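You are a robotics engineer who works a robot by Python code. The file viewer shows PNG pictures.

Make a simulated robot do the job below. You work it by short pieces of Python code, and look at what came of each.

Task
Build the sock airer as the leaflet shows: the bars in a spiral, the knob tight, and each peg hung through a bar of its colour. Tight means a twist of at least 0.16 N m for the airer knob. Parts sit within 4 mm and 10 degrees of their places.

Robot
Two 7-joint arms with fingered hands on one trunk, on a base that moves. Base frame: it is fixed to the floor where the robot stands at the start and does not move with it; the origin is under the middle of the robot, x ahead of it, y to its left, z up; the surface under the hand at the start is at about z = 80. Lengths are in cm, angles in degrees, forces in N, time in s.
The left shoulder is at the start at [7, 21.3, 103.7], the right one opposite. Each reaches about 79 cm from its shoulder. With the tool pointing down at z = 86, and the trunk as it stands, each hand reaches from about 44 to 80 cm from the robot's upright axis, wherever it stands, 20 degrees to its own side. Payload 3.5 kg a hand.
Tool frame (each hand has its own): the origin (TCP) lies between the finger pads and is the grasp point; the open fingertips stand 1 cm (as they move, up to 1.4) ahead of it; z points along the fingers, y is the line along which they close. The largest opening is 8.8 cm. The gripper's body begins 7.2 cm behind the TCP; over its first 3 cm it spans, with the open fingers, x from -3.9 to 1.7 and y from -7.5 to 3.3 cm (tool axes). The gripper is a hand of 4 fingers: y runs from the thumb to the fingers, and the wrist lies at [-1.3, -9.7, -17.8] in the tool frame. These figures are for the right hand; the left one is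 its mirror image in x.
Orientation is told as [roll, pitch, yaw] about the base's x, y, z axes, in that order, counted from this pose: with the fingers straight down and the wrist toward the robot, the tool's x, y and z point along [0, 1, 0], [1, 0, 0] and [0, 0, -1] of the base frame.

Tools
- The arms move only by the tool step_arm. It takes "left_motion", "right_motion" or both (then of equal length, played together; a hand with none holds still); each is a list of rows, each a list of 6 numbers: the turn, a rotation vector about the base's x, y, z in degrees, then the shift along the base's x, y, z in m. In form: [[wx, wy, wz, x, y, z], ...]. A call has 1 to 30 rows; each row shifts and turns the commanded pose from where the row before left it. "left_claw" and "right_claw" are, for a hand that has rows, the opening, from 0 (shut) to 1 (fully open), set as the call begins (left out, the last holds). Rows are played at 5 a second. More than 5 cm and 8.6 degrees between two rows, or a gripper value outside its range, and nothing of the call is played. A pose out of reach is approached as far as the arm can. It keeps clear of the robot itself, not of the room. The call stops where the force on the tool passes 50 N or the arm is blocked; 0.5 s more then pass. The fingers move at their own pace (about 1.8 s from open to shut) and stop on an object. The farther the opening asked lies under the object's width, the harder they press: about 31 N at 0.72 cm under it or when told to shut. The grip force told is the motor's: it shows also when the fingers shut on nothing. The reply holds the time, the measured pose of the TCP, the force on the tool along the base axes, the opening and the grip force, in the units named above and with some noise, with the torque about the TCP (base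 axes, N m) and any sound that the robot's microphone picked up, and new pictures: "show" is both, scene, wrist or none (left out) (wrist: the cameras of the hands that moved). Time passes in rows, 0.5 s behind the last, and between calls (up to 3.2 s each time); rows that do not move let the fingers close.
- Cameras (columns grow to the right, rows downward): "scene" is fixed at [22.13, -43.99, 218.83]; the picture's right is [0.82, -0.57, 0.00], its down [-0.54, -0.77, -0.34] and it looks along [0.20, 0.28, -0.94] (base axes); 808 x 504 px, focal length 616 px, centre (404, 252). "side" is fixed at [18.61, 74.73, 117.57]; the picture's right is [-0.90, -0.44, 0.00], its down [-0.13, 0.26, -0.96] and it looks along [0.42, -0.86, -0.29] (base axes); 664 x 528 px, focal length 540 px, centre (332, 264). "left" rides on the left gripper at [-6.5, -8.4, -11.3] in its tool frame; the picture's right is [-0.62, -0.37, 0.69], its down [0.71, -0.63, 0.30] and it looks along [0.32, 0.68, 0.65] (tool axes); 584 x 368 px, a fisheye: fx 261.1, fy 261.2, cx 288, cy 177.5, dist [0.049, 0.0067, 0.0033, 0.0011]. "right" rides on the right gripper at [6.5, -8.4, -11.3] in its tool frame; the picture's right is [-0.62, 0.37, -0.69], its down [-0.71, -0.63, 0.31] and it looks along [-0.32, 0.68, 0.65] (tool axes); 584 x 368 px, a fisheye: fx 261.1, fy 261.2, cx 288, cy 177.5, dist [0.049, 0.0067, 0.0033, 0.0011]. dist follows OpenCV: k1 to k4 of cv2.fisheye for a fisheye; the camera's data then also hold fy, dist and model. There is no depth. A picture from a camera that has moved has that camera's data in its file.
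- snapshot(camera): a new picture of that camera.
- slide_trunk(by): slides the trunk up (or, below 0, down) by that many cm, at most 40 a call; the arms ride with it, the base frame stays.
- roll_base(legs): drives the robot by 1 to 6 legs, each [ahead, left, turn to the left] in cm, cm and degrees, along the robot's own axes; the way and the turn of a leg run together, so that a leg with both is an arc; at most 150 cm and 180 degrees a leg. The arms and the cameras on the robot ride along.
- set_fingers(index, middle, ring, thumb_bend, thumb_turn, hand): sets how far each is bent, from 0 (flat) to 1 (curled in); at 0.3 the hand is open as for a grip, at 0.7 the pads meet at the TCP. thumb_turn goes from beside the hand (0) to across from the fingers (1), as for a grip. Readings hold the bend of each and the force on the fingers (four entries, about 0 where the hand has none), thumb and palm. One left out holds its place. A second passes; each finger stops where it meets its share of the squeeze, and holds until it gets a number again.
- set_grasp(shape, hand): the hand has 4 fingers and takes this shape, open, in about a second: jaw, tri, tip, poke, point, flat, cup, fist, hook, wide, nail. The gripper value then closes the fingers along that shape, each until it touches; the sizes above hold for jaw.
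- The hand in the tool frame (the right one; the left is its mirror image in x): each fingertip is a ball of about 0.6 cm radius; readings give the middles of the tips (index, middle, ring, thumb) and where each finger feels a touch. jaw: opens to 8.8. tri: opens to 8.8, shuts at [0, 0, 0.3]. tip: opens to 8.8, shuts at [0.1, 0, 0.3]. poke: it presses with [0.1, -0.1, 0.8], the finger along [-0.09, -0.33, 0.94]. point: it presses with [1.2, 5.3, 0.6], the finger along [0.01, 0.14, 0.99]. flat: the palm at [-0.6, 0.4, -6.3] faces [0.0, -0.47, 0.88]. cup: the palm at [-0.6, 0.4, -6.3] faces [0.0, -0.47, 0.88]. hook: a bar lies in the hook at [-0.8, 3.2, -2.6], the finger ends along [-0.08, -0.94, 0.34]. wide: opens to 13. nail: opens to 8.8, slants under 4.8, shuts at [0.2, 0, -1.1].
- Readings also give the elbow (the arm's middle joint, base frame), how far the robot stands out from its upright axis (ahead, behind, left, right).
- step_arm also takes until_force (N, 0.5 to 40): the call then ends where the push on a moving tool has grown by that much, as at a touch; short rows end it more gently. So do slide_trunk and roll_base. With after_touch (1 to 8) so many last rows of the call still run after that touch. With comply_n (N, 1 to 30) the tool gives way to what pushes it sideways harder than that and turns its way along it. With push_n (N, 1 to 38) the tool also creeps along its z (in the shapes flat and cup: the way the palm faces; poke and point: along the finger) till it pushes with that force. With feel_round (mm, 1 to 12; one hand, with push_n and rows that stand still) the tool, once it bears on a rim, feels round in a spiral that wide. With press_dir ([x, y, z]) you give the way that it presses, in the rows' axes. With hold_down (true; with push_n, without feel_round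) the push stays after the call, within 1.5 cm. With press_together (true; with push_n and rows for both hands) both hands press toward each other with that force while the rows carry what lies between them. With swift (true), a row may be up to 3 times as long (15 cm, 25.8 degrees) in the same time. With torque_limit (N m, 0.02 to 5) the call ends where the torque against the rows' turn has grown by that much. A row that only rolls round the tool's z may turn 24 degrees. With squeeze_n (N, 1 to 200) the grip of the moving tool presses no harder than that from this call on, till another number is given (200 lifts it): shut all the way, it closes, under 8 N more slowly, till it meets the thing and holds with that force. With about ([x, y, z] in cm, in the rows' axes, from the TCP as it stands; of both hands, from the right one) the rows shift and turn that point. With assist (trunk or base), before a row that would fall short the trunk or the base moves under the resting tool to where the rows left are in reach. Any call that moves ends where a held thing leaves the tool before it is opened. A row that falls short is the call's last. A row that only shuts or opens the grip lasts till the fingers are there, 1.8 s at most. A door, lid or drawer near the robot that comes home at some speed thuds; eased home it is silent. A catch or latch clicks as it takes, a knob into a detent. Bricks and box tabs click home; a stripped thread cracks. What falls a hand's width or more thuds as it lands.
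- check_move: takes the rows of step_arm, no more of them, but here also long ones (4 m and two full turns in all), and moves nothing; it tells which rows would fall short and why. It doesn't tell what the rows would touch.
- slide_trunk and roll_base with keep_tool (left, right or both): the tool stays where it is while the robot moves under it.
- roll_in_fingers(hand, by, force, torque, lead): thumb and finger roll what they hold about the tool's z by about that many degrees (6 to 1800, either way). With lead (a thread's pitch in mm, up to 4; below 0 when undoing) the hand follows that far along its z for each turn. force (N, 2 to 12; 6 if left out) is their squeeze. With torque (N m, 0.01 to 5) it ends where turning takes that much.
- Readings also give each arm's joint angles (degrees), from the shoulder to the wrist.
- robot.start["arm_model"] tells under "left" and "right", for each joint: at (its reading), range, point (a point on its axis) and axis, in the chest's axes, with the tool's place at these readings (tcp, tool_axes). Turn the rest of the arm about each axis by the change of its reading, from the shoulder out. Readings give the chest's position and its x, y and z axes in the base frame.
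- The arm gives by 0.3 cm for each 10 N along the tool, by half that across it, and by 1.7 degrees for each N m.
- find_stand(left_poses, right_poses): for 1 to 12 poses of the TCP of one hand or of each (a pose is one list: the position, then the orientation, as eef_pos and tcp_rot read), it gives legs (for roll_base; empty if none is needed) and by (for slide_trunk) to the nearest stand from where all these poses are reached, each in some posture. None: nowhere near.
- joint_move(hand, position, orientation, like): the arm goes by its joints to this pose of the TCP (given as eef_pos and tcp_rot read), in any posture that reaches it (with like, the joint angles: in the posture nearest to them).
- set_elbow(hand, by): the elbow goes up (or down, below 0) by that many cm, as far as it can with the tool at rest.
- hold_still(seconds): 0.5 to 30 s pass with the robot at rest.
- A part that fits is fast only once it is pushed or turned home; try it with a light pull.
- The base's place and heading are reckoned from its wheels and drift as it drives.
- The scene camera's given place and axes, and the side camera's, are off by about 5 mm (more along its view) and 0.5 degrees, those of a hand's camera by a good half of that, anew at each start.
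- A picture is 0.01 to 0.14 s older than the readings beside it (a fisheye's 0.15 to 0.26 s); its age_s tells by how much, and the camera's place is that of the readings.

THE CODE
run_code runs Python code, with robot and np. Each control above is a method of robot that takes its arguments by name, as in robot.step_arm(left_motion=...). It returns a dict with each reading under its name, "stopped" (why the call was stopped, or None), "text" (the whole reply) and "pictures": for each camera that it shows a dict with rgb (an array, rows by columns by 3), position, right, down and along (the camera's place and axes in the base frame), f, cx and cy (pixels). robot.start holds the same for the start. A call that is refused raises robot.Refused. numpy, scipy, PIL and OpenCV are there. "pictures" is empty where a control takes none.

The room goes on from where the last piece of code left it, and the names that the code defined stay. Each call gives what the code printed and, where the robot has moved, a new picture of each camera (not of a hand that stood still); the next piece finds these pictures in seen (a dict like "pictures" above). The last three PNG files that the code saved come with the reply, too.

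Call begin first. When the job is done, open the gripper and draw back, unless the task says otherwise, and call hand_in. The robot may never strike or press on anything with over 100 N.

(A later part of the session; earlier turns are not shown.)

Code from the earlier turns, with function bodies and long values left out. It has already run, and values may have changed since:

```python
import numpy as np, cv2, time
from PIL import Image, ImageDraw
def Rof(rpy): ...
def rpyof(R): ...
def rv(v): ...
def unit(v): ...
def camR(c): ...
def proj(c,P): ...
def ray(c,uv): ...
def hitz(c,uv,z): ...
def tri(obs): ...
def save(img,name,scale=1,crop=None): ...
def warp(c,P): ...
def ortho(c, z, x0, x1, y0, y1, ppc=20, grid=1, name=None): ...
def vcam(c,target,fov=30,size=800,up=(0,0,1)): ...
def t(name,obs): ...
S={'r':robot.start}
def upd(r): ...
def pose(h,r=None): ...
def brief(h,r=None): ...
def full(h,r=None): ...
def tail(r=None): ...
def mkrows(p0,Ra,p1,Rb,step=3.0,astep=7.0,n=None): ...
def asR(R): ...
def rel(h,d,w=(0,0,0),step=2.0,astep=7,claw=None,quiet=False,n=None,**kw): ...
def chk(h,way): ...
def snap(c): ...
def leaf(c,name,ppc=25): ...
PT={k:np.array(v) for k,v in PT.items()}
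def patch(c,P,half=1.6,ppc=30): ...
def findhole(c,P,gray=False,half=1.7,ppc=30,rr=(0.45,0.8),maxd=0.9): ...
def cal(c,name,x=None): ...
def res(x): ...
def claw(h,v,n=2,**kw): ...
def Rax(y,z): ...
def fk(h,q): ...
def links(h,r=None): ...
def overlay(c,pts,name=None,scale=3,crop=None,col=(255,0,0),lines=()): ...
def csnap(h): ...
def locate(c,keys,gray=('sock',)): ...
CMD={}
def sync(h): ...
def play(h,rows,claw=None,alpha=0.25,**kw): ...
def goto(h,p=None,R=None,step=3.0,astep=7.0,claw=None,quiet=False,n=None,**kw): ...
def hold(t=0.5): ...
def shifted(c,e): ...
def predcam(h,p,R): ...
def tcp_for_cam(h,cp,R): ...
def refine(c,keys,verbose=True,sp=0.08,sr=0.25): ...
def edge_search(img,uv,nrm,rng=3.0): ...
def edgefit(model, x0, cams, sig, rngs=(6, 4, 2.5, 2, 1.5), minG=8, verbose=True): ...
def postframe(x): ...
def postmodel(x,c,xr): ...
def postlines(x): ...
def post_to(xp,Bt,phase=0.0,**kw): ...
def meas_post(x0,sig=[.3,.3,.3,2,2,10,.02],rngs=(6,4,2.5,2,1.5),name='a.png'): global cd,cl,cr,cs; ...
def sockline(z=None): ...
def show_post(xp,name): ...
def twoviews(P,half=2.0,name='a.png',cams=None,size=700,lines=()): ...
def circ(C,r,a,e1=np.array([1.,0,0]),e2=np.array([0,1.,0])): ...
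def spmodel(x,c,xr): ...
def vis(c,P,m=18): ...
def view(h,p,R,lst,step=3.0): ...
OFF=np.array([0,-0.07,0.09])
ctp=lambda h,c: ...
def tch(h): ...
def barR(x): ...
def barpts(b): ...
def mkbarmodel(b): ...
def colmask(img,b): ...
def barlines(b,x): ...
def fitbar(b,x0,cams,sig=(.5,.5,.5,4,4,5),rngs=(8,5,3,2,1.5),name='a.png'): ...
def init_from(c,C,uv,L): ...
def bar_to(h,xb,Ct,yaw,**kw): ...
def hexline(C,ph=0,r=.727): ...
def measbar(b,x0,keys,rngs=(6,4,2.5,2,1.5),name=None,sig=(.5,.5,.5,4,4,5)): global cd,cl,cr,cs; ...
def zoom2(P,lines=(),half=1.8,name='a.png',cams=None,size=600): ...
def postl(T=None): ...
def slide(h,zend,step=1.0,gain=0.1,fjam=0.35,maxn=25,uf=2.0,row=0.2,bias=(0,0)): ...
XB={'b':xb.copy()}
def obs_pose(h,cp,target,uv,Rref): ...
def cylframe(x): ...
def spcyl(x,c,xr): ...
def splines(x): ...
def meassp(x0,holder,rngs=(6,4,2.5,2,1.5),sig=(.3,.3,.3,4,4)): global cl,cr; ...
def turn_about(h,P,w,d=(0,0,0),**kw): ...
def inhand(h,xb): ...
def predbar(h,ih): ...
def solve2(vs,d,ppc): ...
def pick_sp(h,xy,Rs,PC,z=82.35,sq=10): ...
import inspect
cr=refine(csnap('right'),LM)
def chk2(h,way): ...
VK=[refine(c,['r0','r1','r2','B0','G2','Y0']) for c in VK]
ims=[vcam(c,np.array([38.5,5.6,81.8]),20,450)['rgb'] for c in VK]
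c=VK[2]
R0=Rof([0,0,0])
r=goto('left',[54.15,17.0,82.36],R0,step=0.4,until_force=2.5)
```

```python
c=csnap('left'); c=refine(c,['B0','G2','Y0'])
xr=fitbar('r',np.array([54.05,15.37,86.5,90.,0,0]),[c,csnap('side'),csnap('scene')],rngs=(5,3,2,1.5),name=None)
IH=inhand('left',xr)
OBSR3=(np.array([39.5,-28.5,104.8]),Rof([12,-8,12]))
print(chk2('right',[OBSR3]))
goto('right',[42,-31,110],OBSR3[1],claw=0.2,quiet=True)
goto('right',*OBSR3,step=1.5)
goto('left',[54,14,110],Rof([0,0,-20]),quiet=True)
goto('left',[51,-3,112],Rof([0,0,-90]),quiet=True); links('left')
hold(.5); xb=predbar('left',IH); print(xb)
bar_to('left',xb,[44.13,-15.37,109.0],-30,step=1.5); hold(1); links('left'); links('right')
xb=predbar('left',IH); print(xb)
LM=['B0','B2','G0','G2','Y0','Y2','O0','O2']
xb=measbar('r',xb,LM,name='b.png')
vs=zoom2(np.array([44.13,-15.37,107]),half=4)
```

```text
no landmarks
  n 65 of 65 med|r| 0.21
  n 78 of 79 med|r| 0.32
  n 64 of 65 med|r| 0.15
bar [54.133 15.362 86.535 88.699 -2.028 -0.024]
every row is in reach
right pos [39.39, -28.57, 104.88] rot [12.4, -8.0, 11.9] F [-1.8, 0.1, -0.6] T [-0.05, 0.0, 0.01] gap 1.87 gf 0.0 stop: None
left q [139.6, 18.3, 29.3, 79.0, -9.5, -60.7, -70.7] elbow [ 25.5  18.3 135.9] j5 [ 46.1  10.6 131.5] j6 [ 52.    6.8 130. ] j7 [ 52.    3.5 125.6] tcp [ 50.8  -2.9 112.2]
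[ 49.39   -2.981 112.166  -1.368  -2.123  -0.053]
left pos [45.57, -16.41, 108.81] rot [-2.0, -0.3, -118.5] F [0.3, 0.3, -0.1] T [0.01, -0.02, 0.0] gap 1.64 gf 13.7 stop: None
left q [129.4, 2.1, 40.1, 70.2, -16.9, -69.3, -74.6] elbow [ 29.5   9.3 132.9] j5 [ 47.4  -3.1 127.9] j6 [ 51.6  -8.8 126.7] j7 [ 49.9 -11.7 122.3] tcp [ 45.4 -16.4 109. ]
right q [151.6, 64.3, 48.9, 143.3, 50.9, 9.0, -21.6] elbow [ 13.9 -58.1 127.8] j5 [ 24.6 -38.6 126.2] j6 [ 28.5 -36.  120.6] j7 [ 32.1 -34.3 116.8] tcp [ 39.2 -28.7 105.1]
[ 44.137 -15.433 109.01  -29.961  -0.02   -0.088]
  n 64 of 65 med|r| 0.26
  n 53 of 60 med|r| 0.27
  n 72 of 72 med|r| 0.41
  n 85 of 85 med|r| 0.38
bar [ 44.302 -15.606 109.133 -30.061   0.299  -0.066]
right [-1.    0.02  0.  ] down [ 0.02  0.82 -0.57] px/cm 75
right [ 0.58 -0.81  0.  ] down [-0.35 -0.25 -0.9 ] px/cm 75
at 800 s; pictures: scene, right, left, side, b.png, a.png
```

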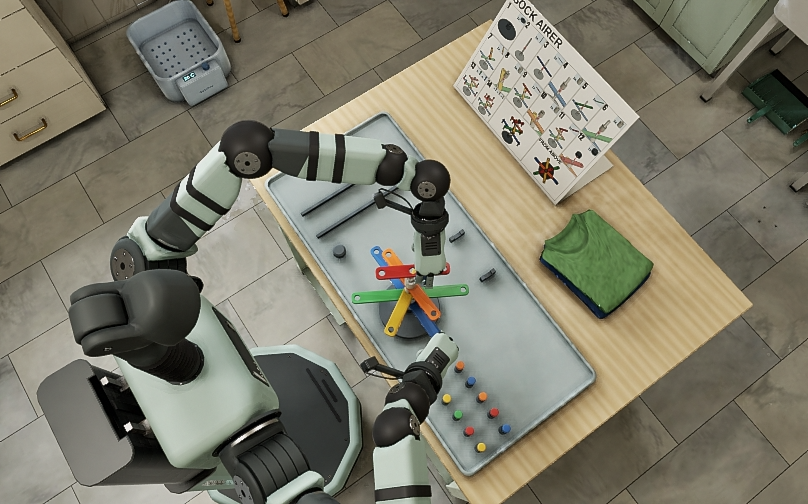

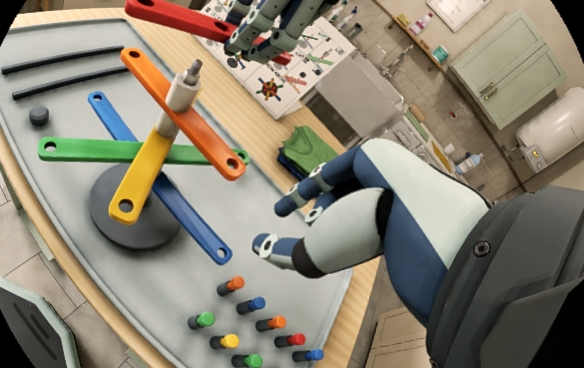

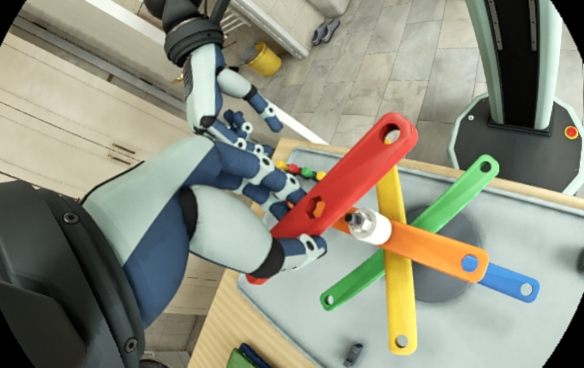

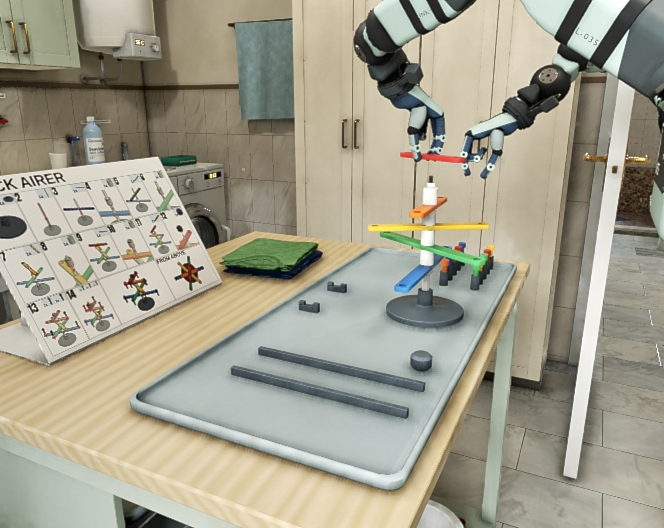

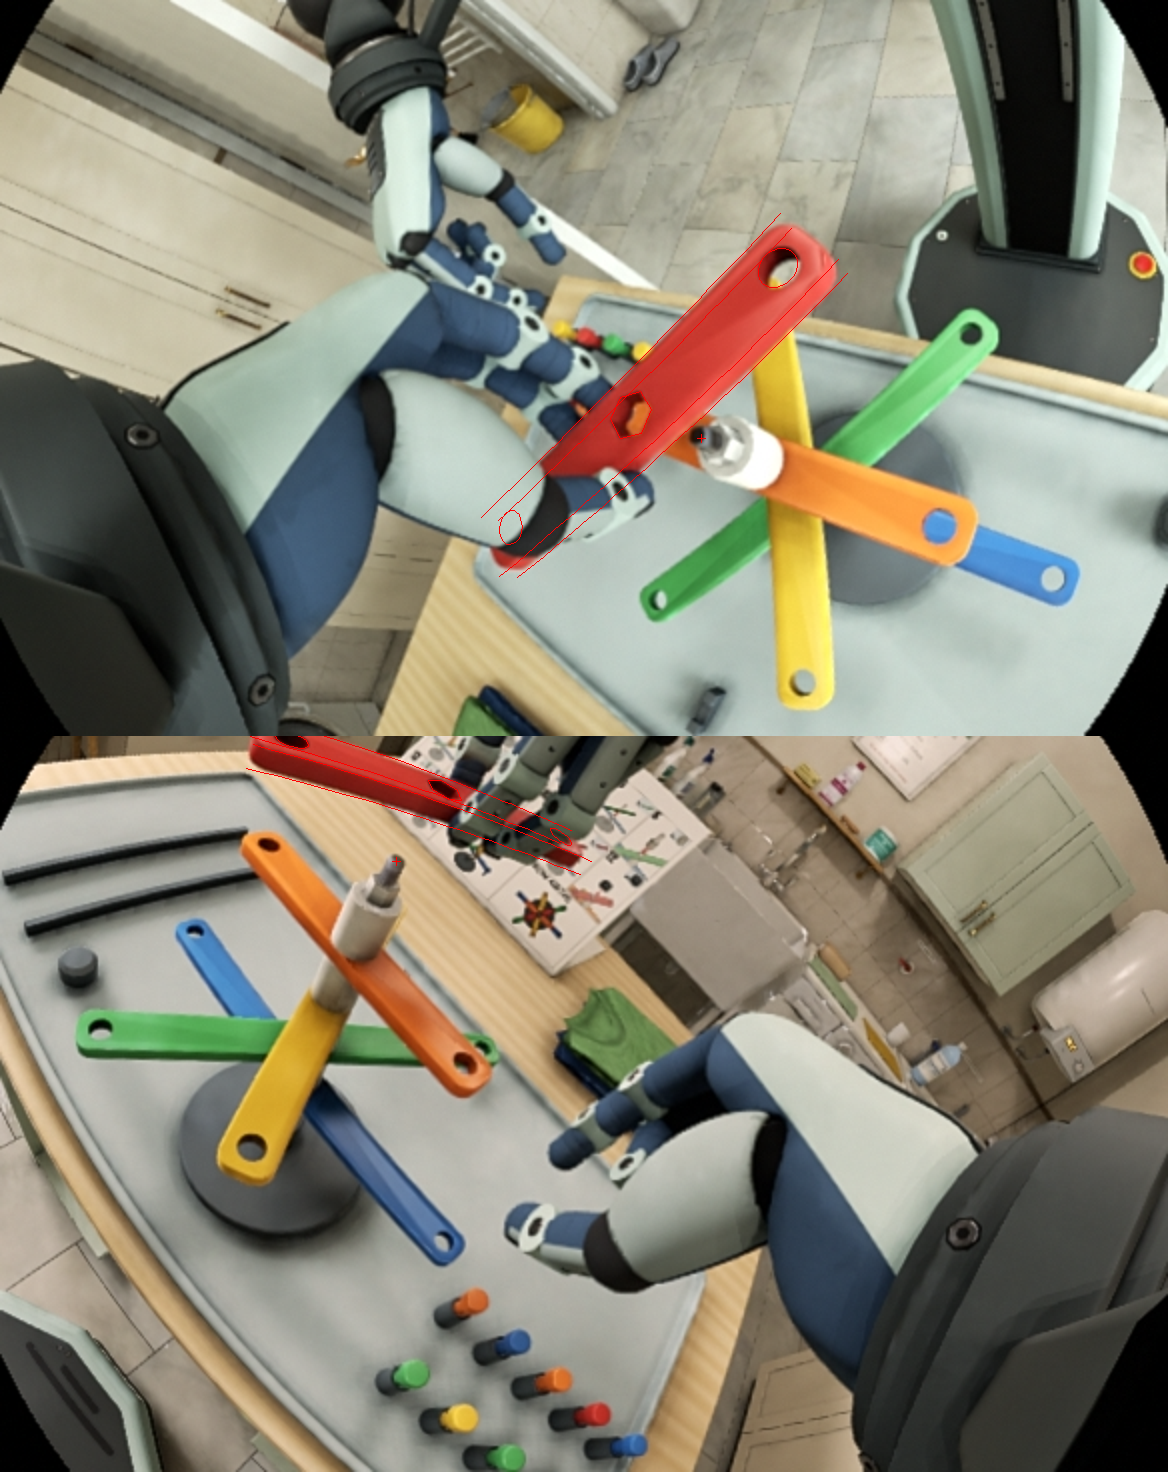

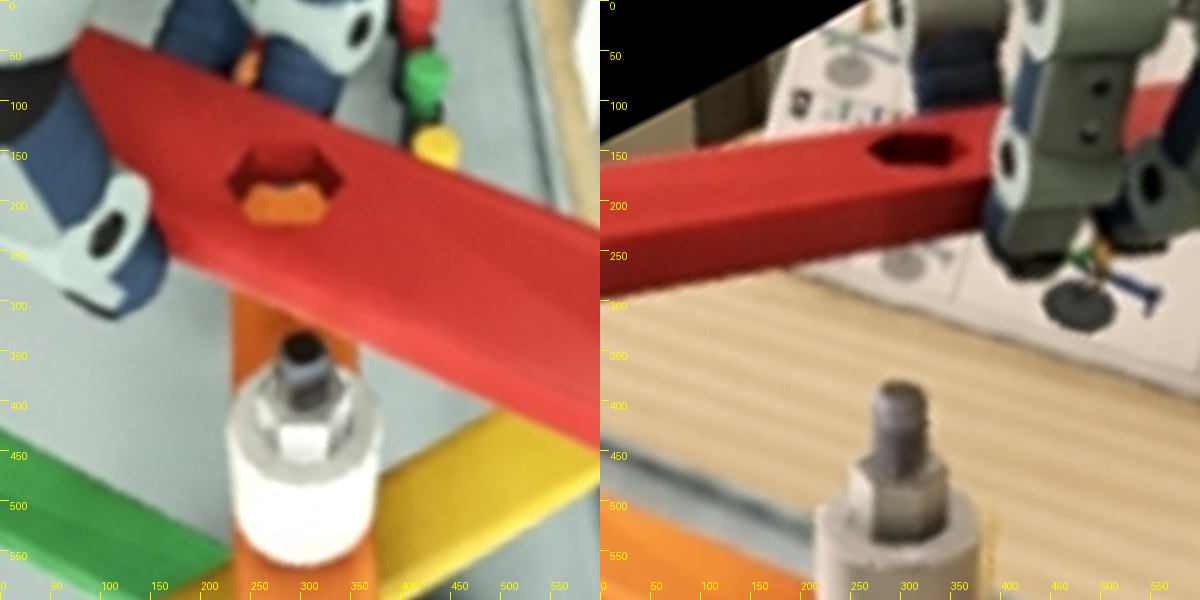

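```python
rel('left',[-0.2,0.22,-2.2],step=0.6,quiet=True,alpha=0); hold(1)
xb=measbar('r',np.array([44.1,-15.38,106.93,-30,0.3,0]),LM)
d=np.array([44.11-xb[0],-15.37-xb[1],0])*0.75
r=rel('left',d+[0,0,-0.3],n=2,quiet=True,alpha=0)
r=rel('left',[0,0,105.55-xb[2]+0.3],step=0.25,until_force=2.0,alpha=0); hold(1); print(S['r']['left_mean force'])
xb=measbar('r',np.array([44.1,-15.38,105.55,-30,0.3,0]),LM)
vs=zoom2(np.array([44.13,-15.37,105.5]),half=1.8)
```

```text
n 66 of 66 med|r| 0.18
  n 66 of 66 med|r| 0.17
  n 68 of 70 med|r| 0.38
  n 85 of 85 med|r| 0.42
bar [ 44.081 -15.247 106.998 -30.029   0.326   0.909]
left pos [45.26, -16.09, 105.3] rot [-2.1, 0.0, -118.4] F [0.0, 0.0, 0.9] T [0.02, -0.01, 0.0] gap 1.68 gf 14.2 stop: None
[-0.09, 0.08, -0.22]
  n 63 of 63 med|r| 0.2
  n 61 of 61 med|r| 0.13
  n 72 of 72 med|r| 0.37
  n 84 of 84 med|r| 0.56
bar [ 44.032 -15.359 105.552 -30.225   0.312   0.697]
right [-1.   -0.01  0.  ] down [-0.    0.76 -0.65] px/cm 167
right [ 0.58 -0.81  0.  ] down [-0.4  -0.28 -0.87] px/cm 167
at 806 s; pictures: scene, left, side, a.png
```

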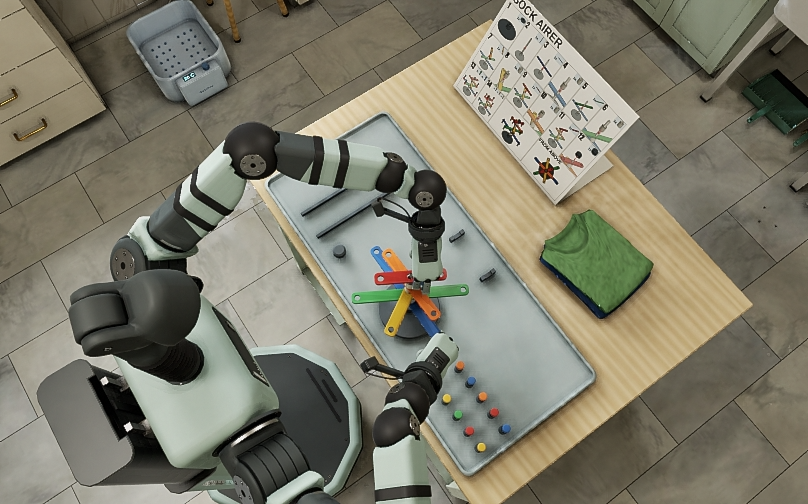

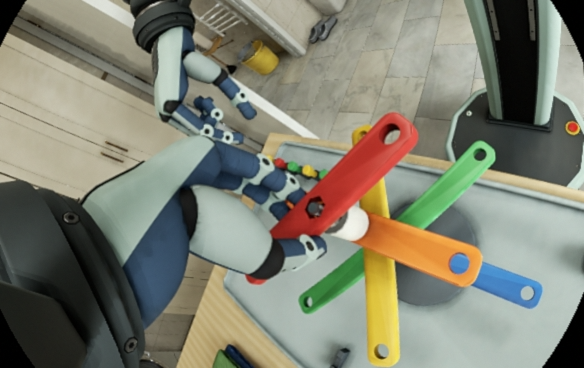

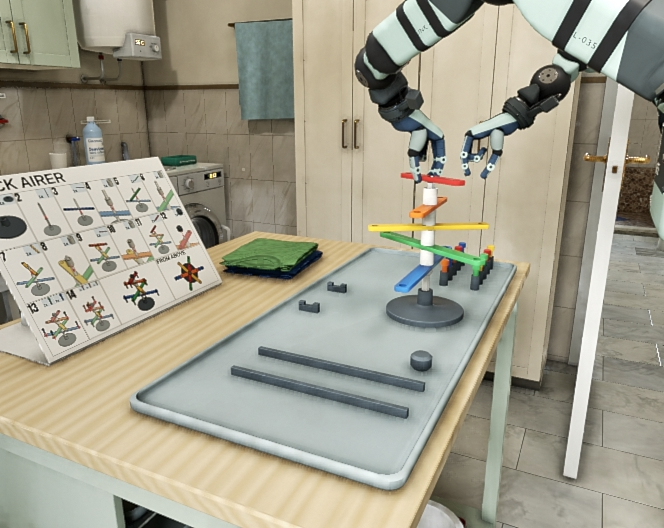

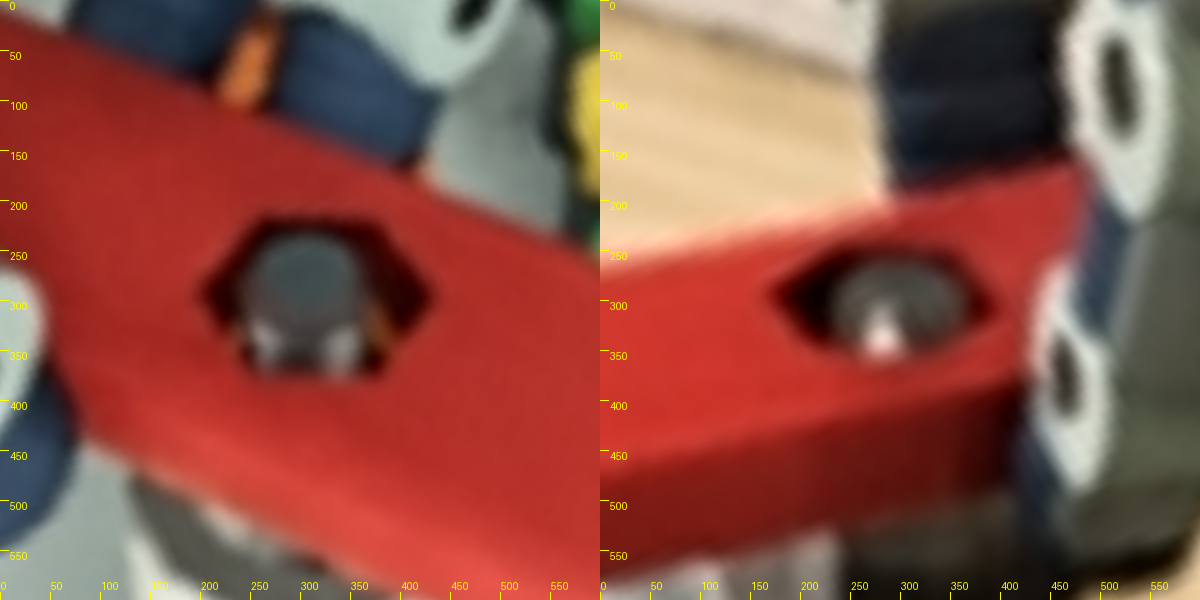

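```python
d=solve2(vs,[(-12,-25),(15,-19)],167)
rel('left',[d[0]*0.9,d[1]*0.9,-0.15],n=1,alpha=0); hold(1); print(S['r']['left_mean force'])
xb=measbar('r',np.array([44.1,-15.38,105.4,-30,0.3,0]),LM)
vs=zoom2(np.array([44.13,-15.37,105.5]),half=1.8)
```

```text
offset [ 0.065 -0.075  0.131] res [ 0.007  0.007  0.009 -0.006]
left pos [45.33, -16.2, 105.05] rot [-2.1, 0.0, -118.5] F [0.4, 0.0, -0.3] T [-0.01, 0.02, -0.05] gap 1.62 gf 14.1 stop: None
[0.05, 0.24, -0.32]
  n 62 of 63 med|r| 0.19
  n 63 of 64 med|r| 0.18
  n 70 of 72 med|r| 0.26
  n 84 of 84 med|r| 0.6
bar [ 44.196 -15.321 105.383 -31.571   0.216  -0.044]
right [-1. -0.  0.] down [-0.    0.76 -0.65] px/cm 167
right [ 0.58 -0.81  0.  ] down [-0.4  -0.28 -0.87] px/cm 167
at 807 s; pictures: scene, side, a.png
```

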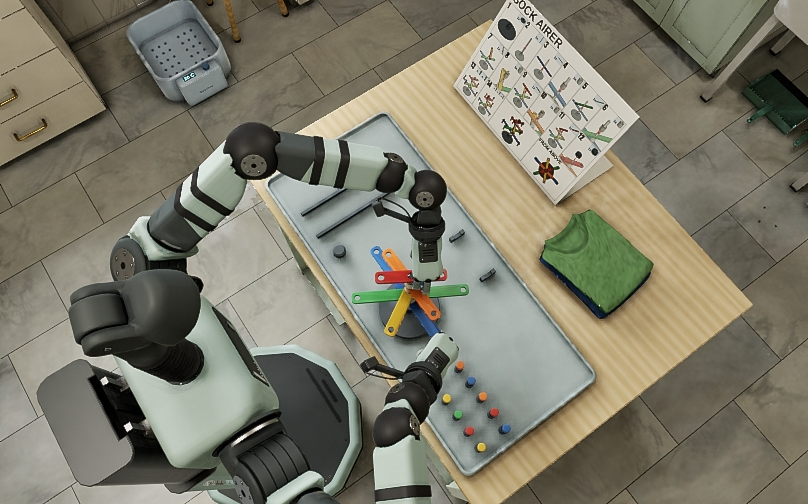

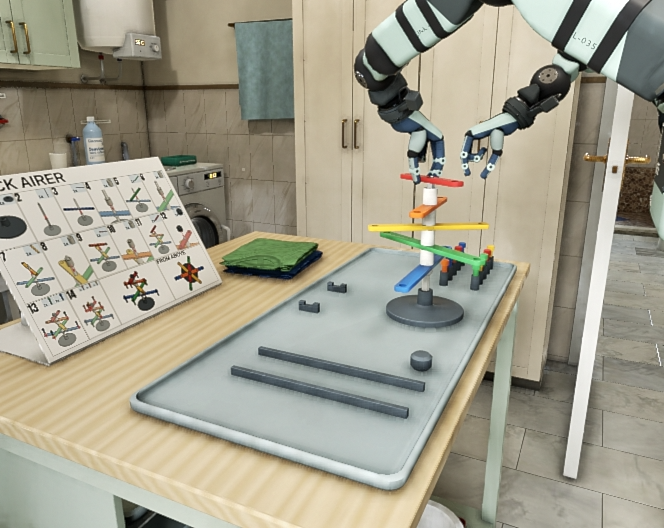

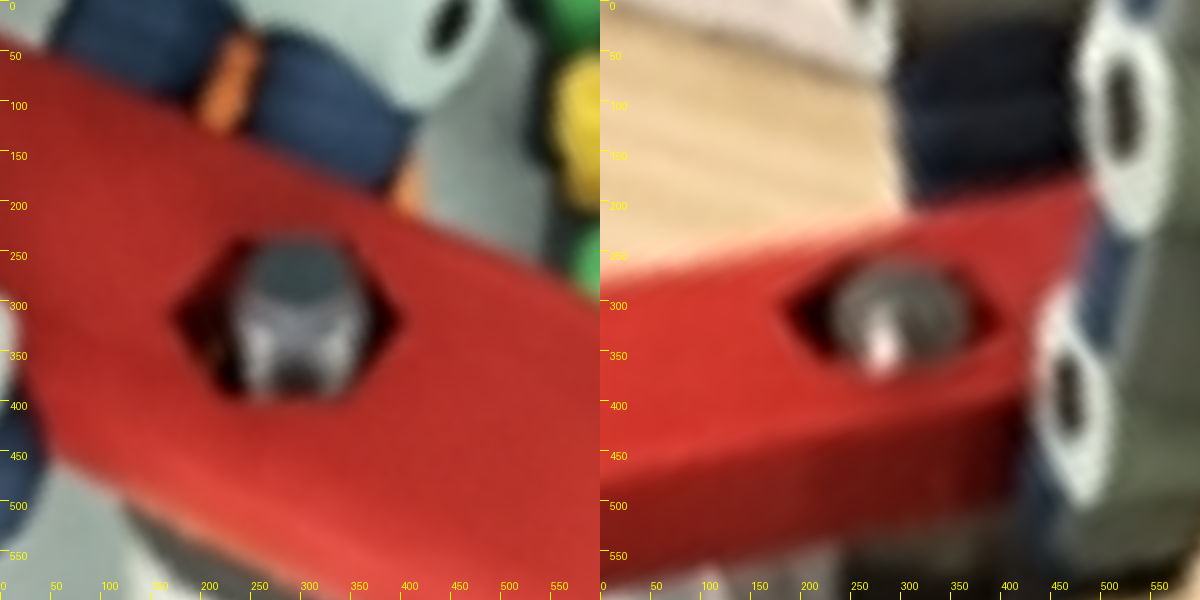

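```python
d=solve2(vs,[(13,-48),(5,-29)],167)
print(S['r']['left_joint angles'],[j['range'] for j in robot.start['arm_model']['left']['joints']] if 'joints' in robot.start['arm_model']['left'] else robot.start['arm_model']['left'].keys())
rel('left',[d[0]*0.6,d[1]*0.6,0],n=1,alpha=0); hold(1); print(S['r']['left_mean force'])
xb=measbar('r',np.array([44.1,-15.38,105.4,-30,0.3,0]),LM)
vs=zoom2(np.array([44.13,-15.37,105.5]),half=1.8)
```

```text
offset [-0.089 -0.117  0.287] res [ 0.011  0.011  0.014 -0.009]
[127.8, 1.5, 36.7, 73.7, -18.0, -64.2, -77.1] dict_keys(['at', 'range', 'point', 'axis', 'slides', 'tcp', 'tool_axes'])
left pos [45.39, -16.19, 105.07] rot [-2.1, 0.0, -118.5] F [-1.1, 0.5, -0.6] T [-0.01, 0.0, -0.01] gap 1.56 gf 14.0 stop: None
[-0.23, 0.08, -0.16]
  n 66 of 66 med|r| 0.15
  n 63 of 63 med|r| 0.17
  n 70 of 71 med|r| 0.27
  n 84 of 84 med|r| 0.63
bar [ 44.14  -15.419 105.43  -31.189   0.004   0.058]
right [-1.  0.  0.] down [ 0.    0.76 -0.65] px/cm 167
right [ 0.58 -0.81  0.  ] down [-0.4  -0.28 -0.87] px/cm 167
at 809 s; pictures: scene, side, a.png
```

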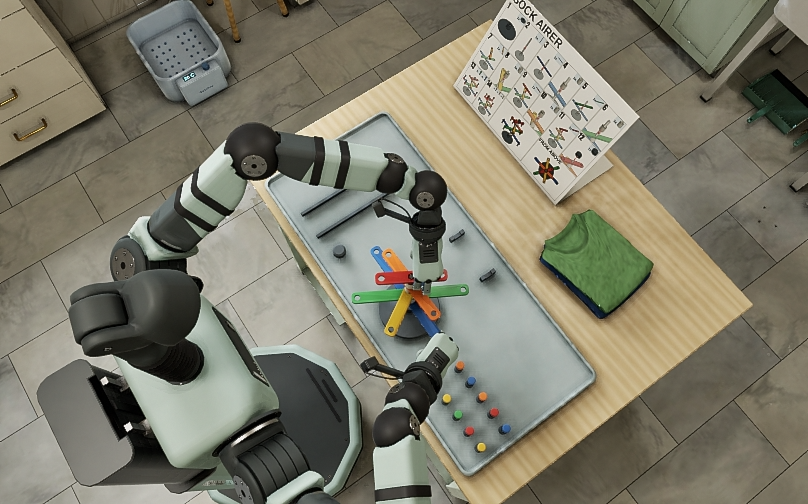

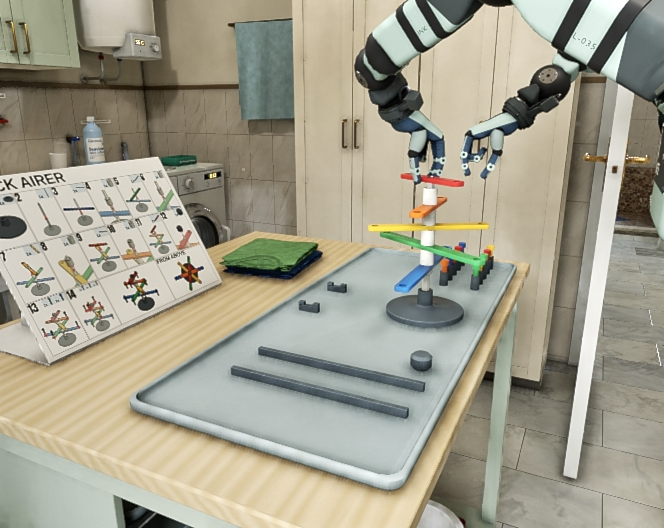

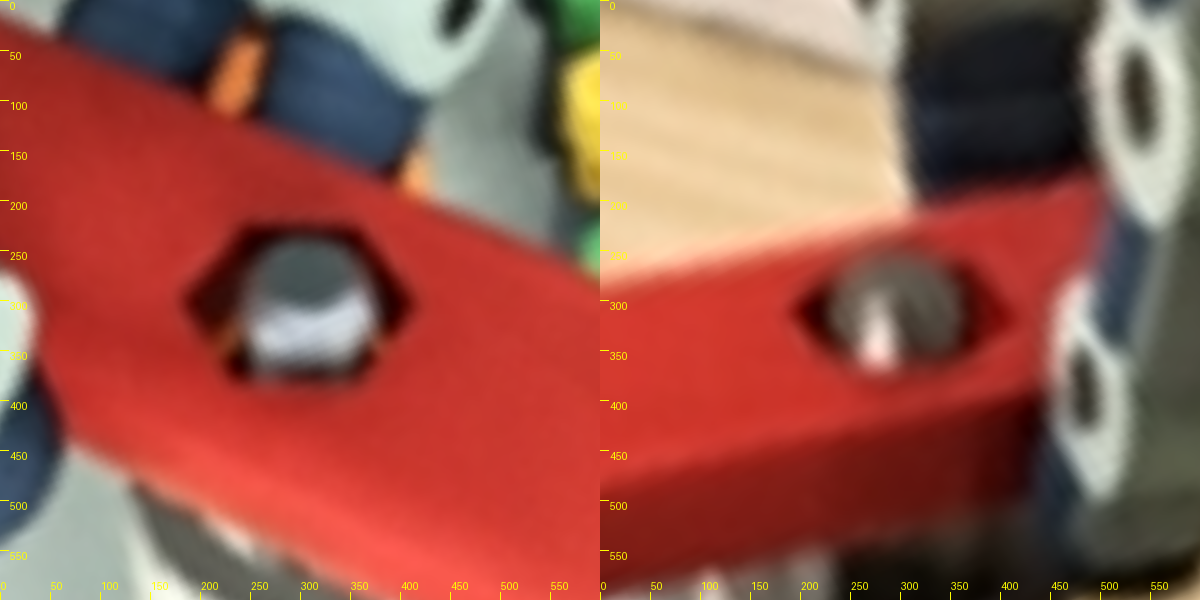

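```python
d=solve2(vs,[(6,-33),(-9,-36)],167)
turn_about('left',np.array([44.13,-15.37,105.4]),[0,0,1.0],d=[-0.02,0.02,-0.1],alpha=0)
z0=CMD['left'][0][2]
ok=slide('left',z0-0.85,step=0.3,fjam=0.45,uf=2.0,gain=0.07); print(ok)
xb=measbar('r',np.array([44.1,-15.38,104.5,-30,0.3,0]),LM)
vs=zoom2(np.array([44.13,-15.37,104.6]),half=2.2)
```

```text
offset [-0.053  0.004  0.284] res [ 0.017  0.017  0.02  -0.013]
left pos [45.43, -16.06, 104.94] rot [-2.2, -0.1, -117.6] F [-0.1, -0.3, -0.5] T [0.02, -0.02, 0.0] gap 1.56 gf 13.8 stop: None
0 [ 45.37 -16.19 104.58] [45.44, -16.04, 104.64] [ 0.21 -0.18 -0.17]  
1 [ 45.37 -16.19 104.28] [45.4, -16.13, 104.35] [ 0.59 -0.18 -0.37]  
2 [ 45.41 -16.19 104.03] [45.51, -16.14, 104.04] [-0.52  0.43  0.01]  
True
  n 61 of 61 med|r| 0.27
  n 58 of 61 med|r| 0.19
  n 70 of 71 med|r| 0.25
  n 84 of 84 med|r| 0.52
bar [ 44.137 -15.392 104.468 -29.771   1.063   0.583]
right [-1.   -0.01  0.  ] down [-0.01  0.76 -0.65] px/cm 136
right [ 0.58 -0.81  0.  ] down [-0.42 -0.3  -0.86] px/cm 136
at 815 s; pictures: scene, left, side, a.png
```

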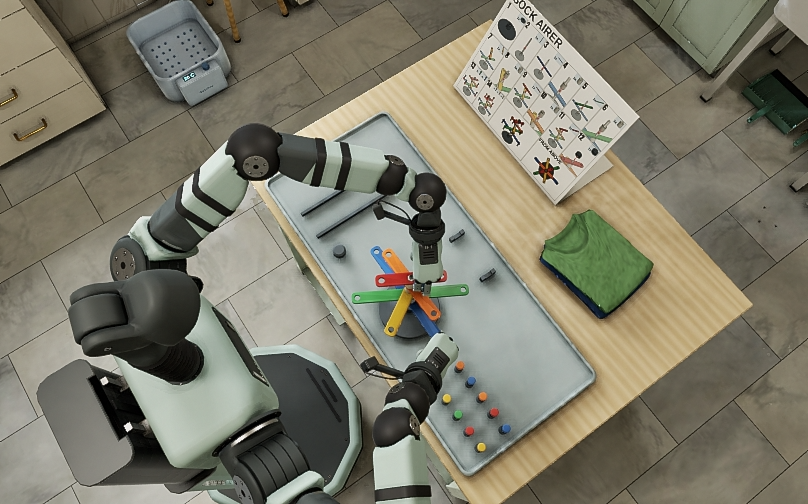

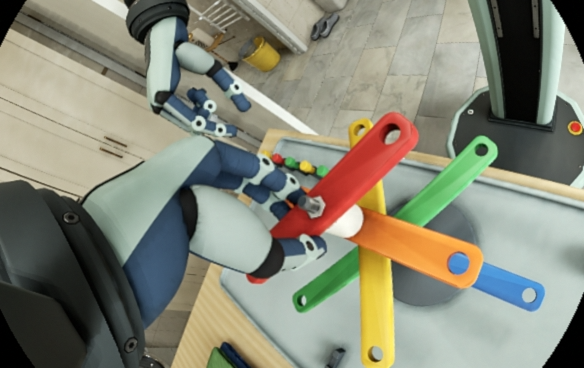

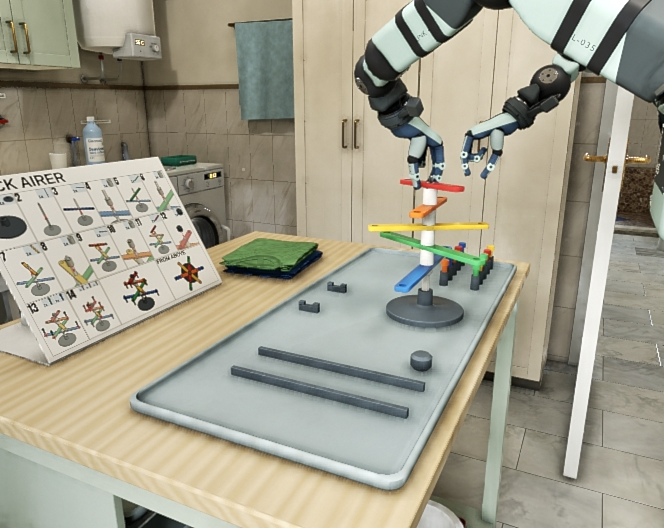

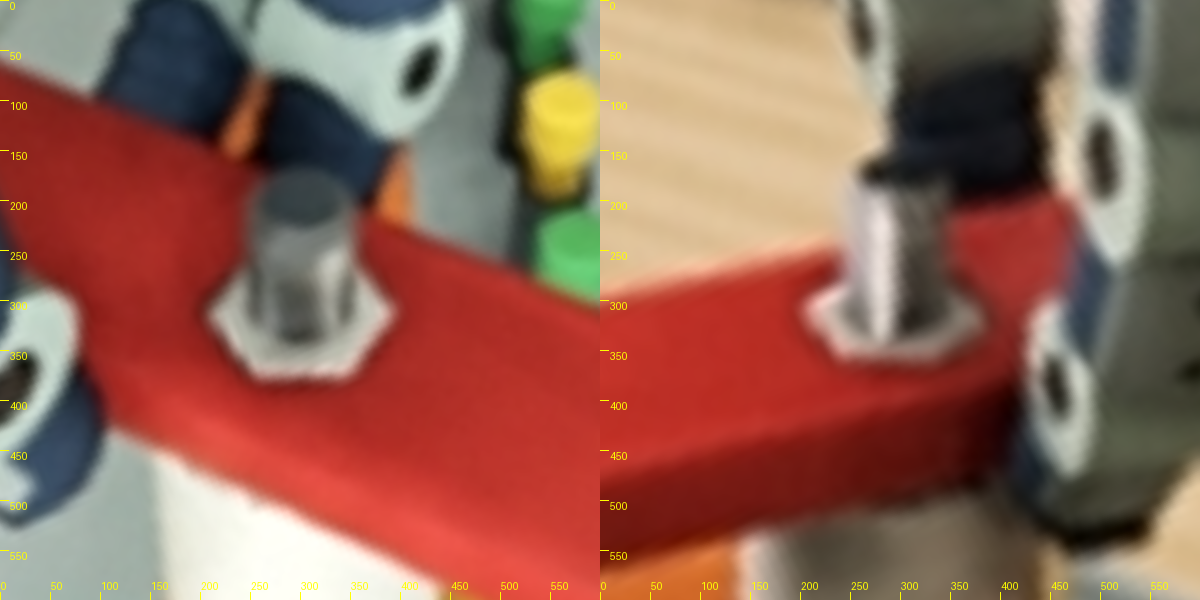

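```python
r=rel('left',[-0.02,0.02,-0.2],n=2,until_force=2.0,alpha=0); hold(.8); print(S['r']['left_mean force'])
claw('left',0.45,n=4); hold(.5)
rel('left',[0,0,4.5],step=1.0,quiet=True); hold(1)
xb=measbar('r',np.array([44.1,-15.38,104.45,-30,0.3,0]),LM); XB['r']=xb
vs=zoom2(np.array([44.13,-15.37,104.6]),half=2.2,name='b.png')
ims=[np.array(snap('side')['rgb'],float) for _ in range(5)]
c=csnap('side'); c['rgb']=np.mean(ims,0).astype(np.uint8)
P=np.array([38.5,5.4,81.6])
v=vcam(c,P,5,600)
im=Image.fromarray(v['rgb']); d=ImageDraw.Draw(im)
for z in [80.5,81,81.5,82,82.5,83]:
    u=proj(v,np.array([38.5,5.4,z])); d.line([u[0]+170,u[1],u[0]+200,u[1]],fill=(255,0,0)); d.text((u[0]+205,u[1]-5),str(z),fill=(255,0,0))
save(np.hstack([np.array(im),vcam(cr,P,9,600)['rgb']]),'a.png')
```

```text
left pos [45.38, -16.16, 104.05] rot [-2.3, -0.1, -117.5] F [1.1, 0.5, 0.4] T [0.02, -0.03, -0.01] gap 1.35 gf 14.2 stop: stopped in row 2 (left hand): the force on the tool changed by as much as was asked; the commanded pose now lies on the row's line, as far along as the tool got
[-0.01, -0.33, 1.32]
  n 67 of 67 med|r| 0.24
  n 82 of 84 med|r| 0.2
  n 80 of 81 med|r| 0.31
  n 85 of 86 med|r| 0.56
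bar [ 44.122 -15.442 104.381 -31.376   0.32    0.168]
right [-1.   -0.02  0.  ] down [-0.01  0.85 -0.52] px/cm 136
right [ 0.58 -0.81  0.  ] down [-0.42 -0.3  -0.86] px/cm 136
at 822 s; pictures: scene, left, side, b.png, a.png
```

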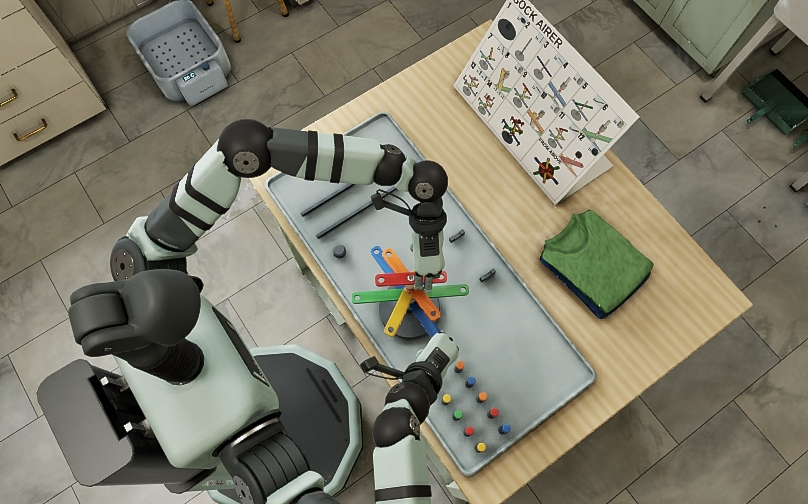

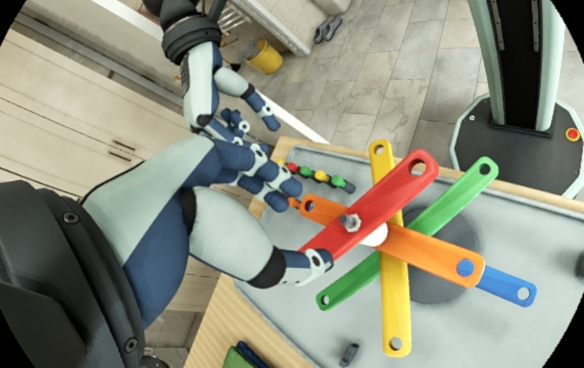

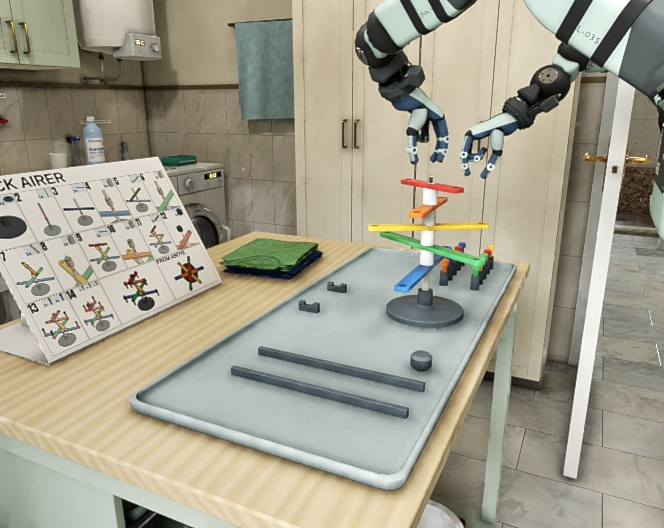

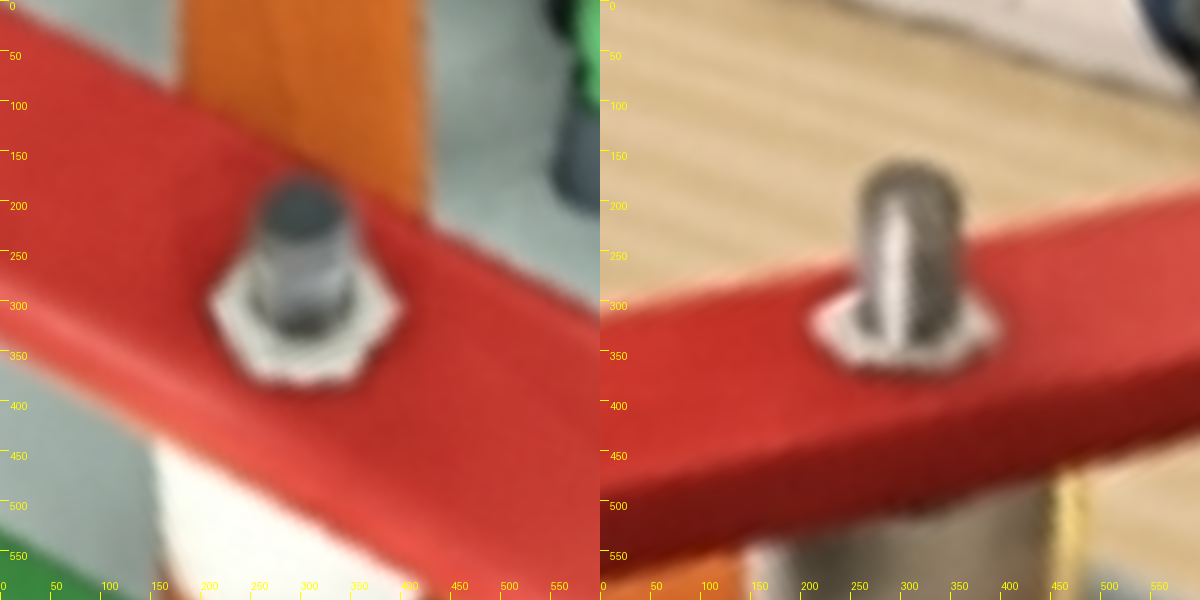

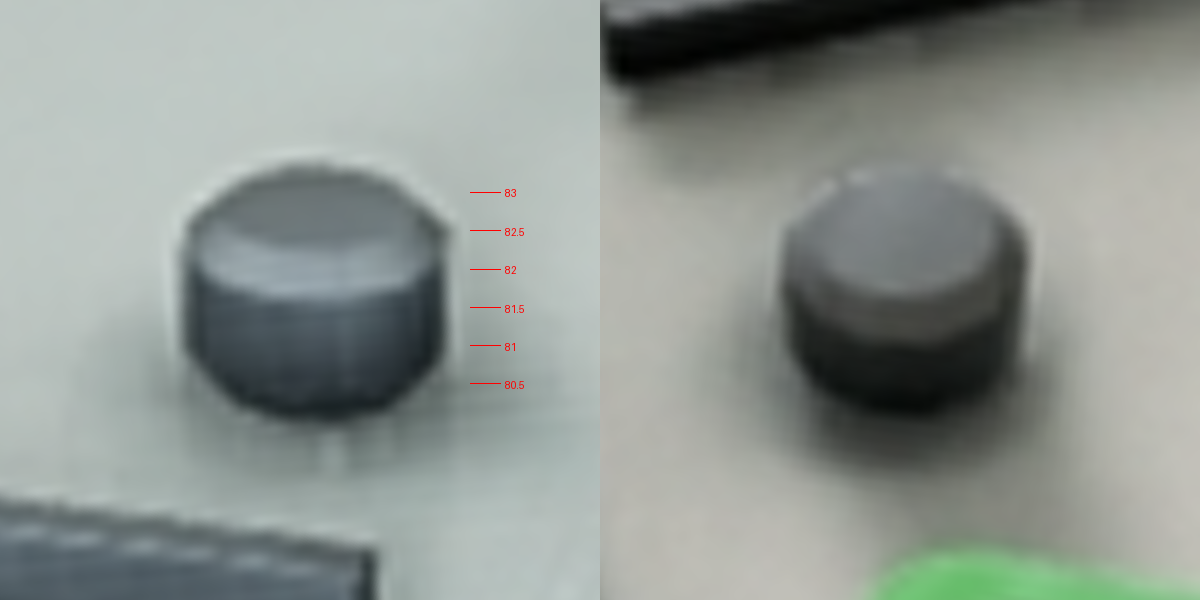

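```python
PT['R0']=xb[:3]+5.8*np.array([np.cos(np.radians(xb[3])),np.sin(np.radians(xb[3])),0]); PT['R2']=2*xb[:3]-PT['R0']
def poly(C,r,ph,t):
    # t in [0,12): along the 12-gon
    t=np.asarray(t,float); k=np.floor(t); f=(t-k)[:,None]
    A=lambda k: np.stack([C[0]+r*np.cos(np.radians(ph+30*k)),C[1]+r*np.sin(np.radians(ph+30*k)),np.full(len(k),C[2])],1)
    return A(k)*(1-f)+A(k+1)*f
TT=(np.arange(12)[:,None]+np.array([.2,.5,.8])[None]).ravel()
def knobmodel(x,c,xr):
    # x: cx,cy,ztop,zsh,rtop,rsh,phase
    v=np.array(c['position'])-xr[:3]; az=np.degrees(np.arctan2(v[1],v[0])); el=np.degrees(np.arctan2(v[2],np.hypot(v[0],v[1])))
    ang=(xr[6]+30*TT-az+180)%360-180
    t2=TT if el>50 else TT[np.abs(ang)<100]
    P=np.vstack([poly(x[:3],x[4],x[6],TT),poly([x[0],x[1],x[3]],x[5],x[6],t2)])
    Q=np.vstack([poly(x[:3],x[4],x[6],TT+.05),poly([x[0],x[1],x[3]],x[5],x[6],t2+.05)])
    return P,Q
best=None
for ph in (0,10,20):
    xk,T=edgefit(knobmodel,np.array([38.35,5.5,82.7,82.3,1.17,1.55,ph]),[VK[0],VK[1],cr],[.5,.5,.3,.3,.2,.2,20],(4,2.5,2,1.5),minG=4); print(xk)
def knoblines(x):
    t=np.arange(0,12.01,1)
    return [poly(x[:3],x[4],x[6],t),poly([x[0],x[1],x[3]],x[5],x[6],t),poly([x[0],x[1],80.5],x[5],x[6],t)]
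ims=[overlay(vcam(cc,np.array([xk[0],xk[1],82.]),np.degrees(5/np.linalg.norm(cc['position']-xk[:3])),400),[],None,1,lines=knoblines(xk)) for cc in (VK[0],VK[1],cr,c)]
save(np.hstack(ims),'a.png')
```

```text
n 70 of 72 med|r| 0.18
  n 72 of 72 med|r| 0.15
  n 57 of 57 med|r| 0.59
[38.381  5.329 82.945 82.575  1.173  1.586 -2.442]
  n 71 of 72 med|r| 0.16
  n 72 of 72 med|r| 0.15
  n 56 of 56 med|r| 0.57
[38.377  5.331 82.957 82.582  1.174  1.59  -1.917]
  n 70 of 72 med|r| 0.2
  n 72 of 72 med|r| 0.14
  n 57 of 57 med|r| 0.53
[38.381  5.329 82.945 82.575  1.172  1.586 27.418]
at 822 s; pictures: a.png
```

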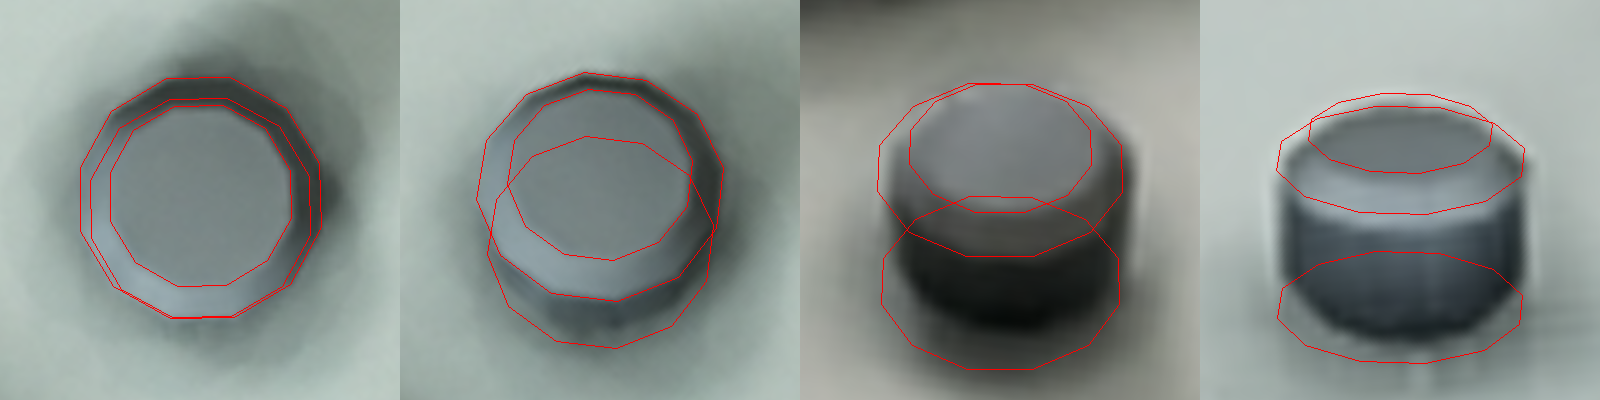

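```python
goto('left',[47,-6,112],Rof([0,0,-85]),quiet=True)
goto('left',[42,6,108],Rof([0,0,-30]),quiet=True)
r=robot.set_grasp(shape='tip',hand='left'); upd(r)
Rk=Rof([0,0,-17]); PC=np.array([-0.03,-0.06,0.28])
Pg=np.array([38.38,5.33,81.85])-OFF-Rk@PC
print(Pg,chk2('left',[(Pg+[0,0,8],Rk),(Pg,Rk)]))
goto('left',Pg+[0,0,8],Rk,claw=0.54,quiet=True)
goto('left',Pg+[0,0,2.6],Rk,step=1); hold(1); links('left')
c=csnap('left')
y,T=edgefit(knobmodel,np.array([38.38,5.33,82.87,82.5,1.17,1.58,-2]),[c],[.5,.5,.02,.02,.02,.02,5],(4,2.5,2,1.5),minG=4); print(y)
save(overlay(vcam(c,np.array([y[0],y[1],82.5]),30,700),[],None,1,lines=knoblines(y)),'a.png')
print(S['r']['left_fingertips'])
```

```text
[38.446  5.411 82.04 ] every row is in reach
left pos [38.31, 5.46, 84.67] rot [0.3, 0.2, -17.1] F [0.6, 0.1, -0.7] T [0.01, 0.01, -0.01] gap 4.88 gf 0.0 stop: None
left q [124.6, 27.0, 17.4, 135.5, 10.7, 41.6, -33.1] elbow [ 28.6  22.8 128.7] j5 [ 30.   11.9 109.3] j6 [ 29.3   9.4 102.5] j7 [32.5  8.5 98.1] tcp [38.2  5.5 84.8]
  n 71 of 72 med|r| 0.24
[38.244  5.32  82.881 82.483  1.165  1.554 -3.138]
[[0.03, 2.98, 0.35], [0.67, -0.28, -3.82], [2.03, -0.64, -4.7], [0.08, -3.02, 0.33]]
at 832 s; pictures: scene, left, side, a.png
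```

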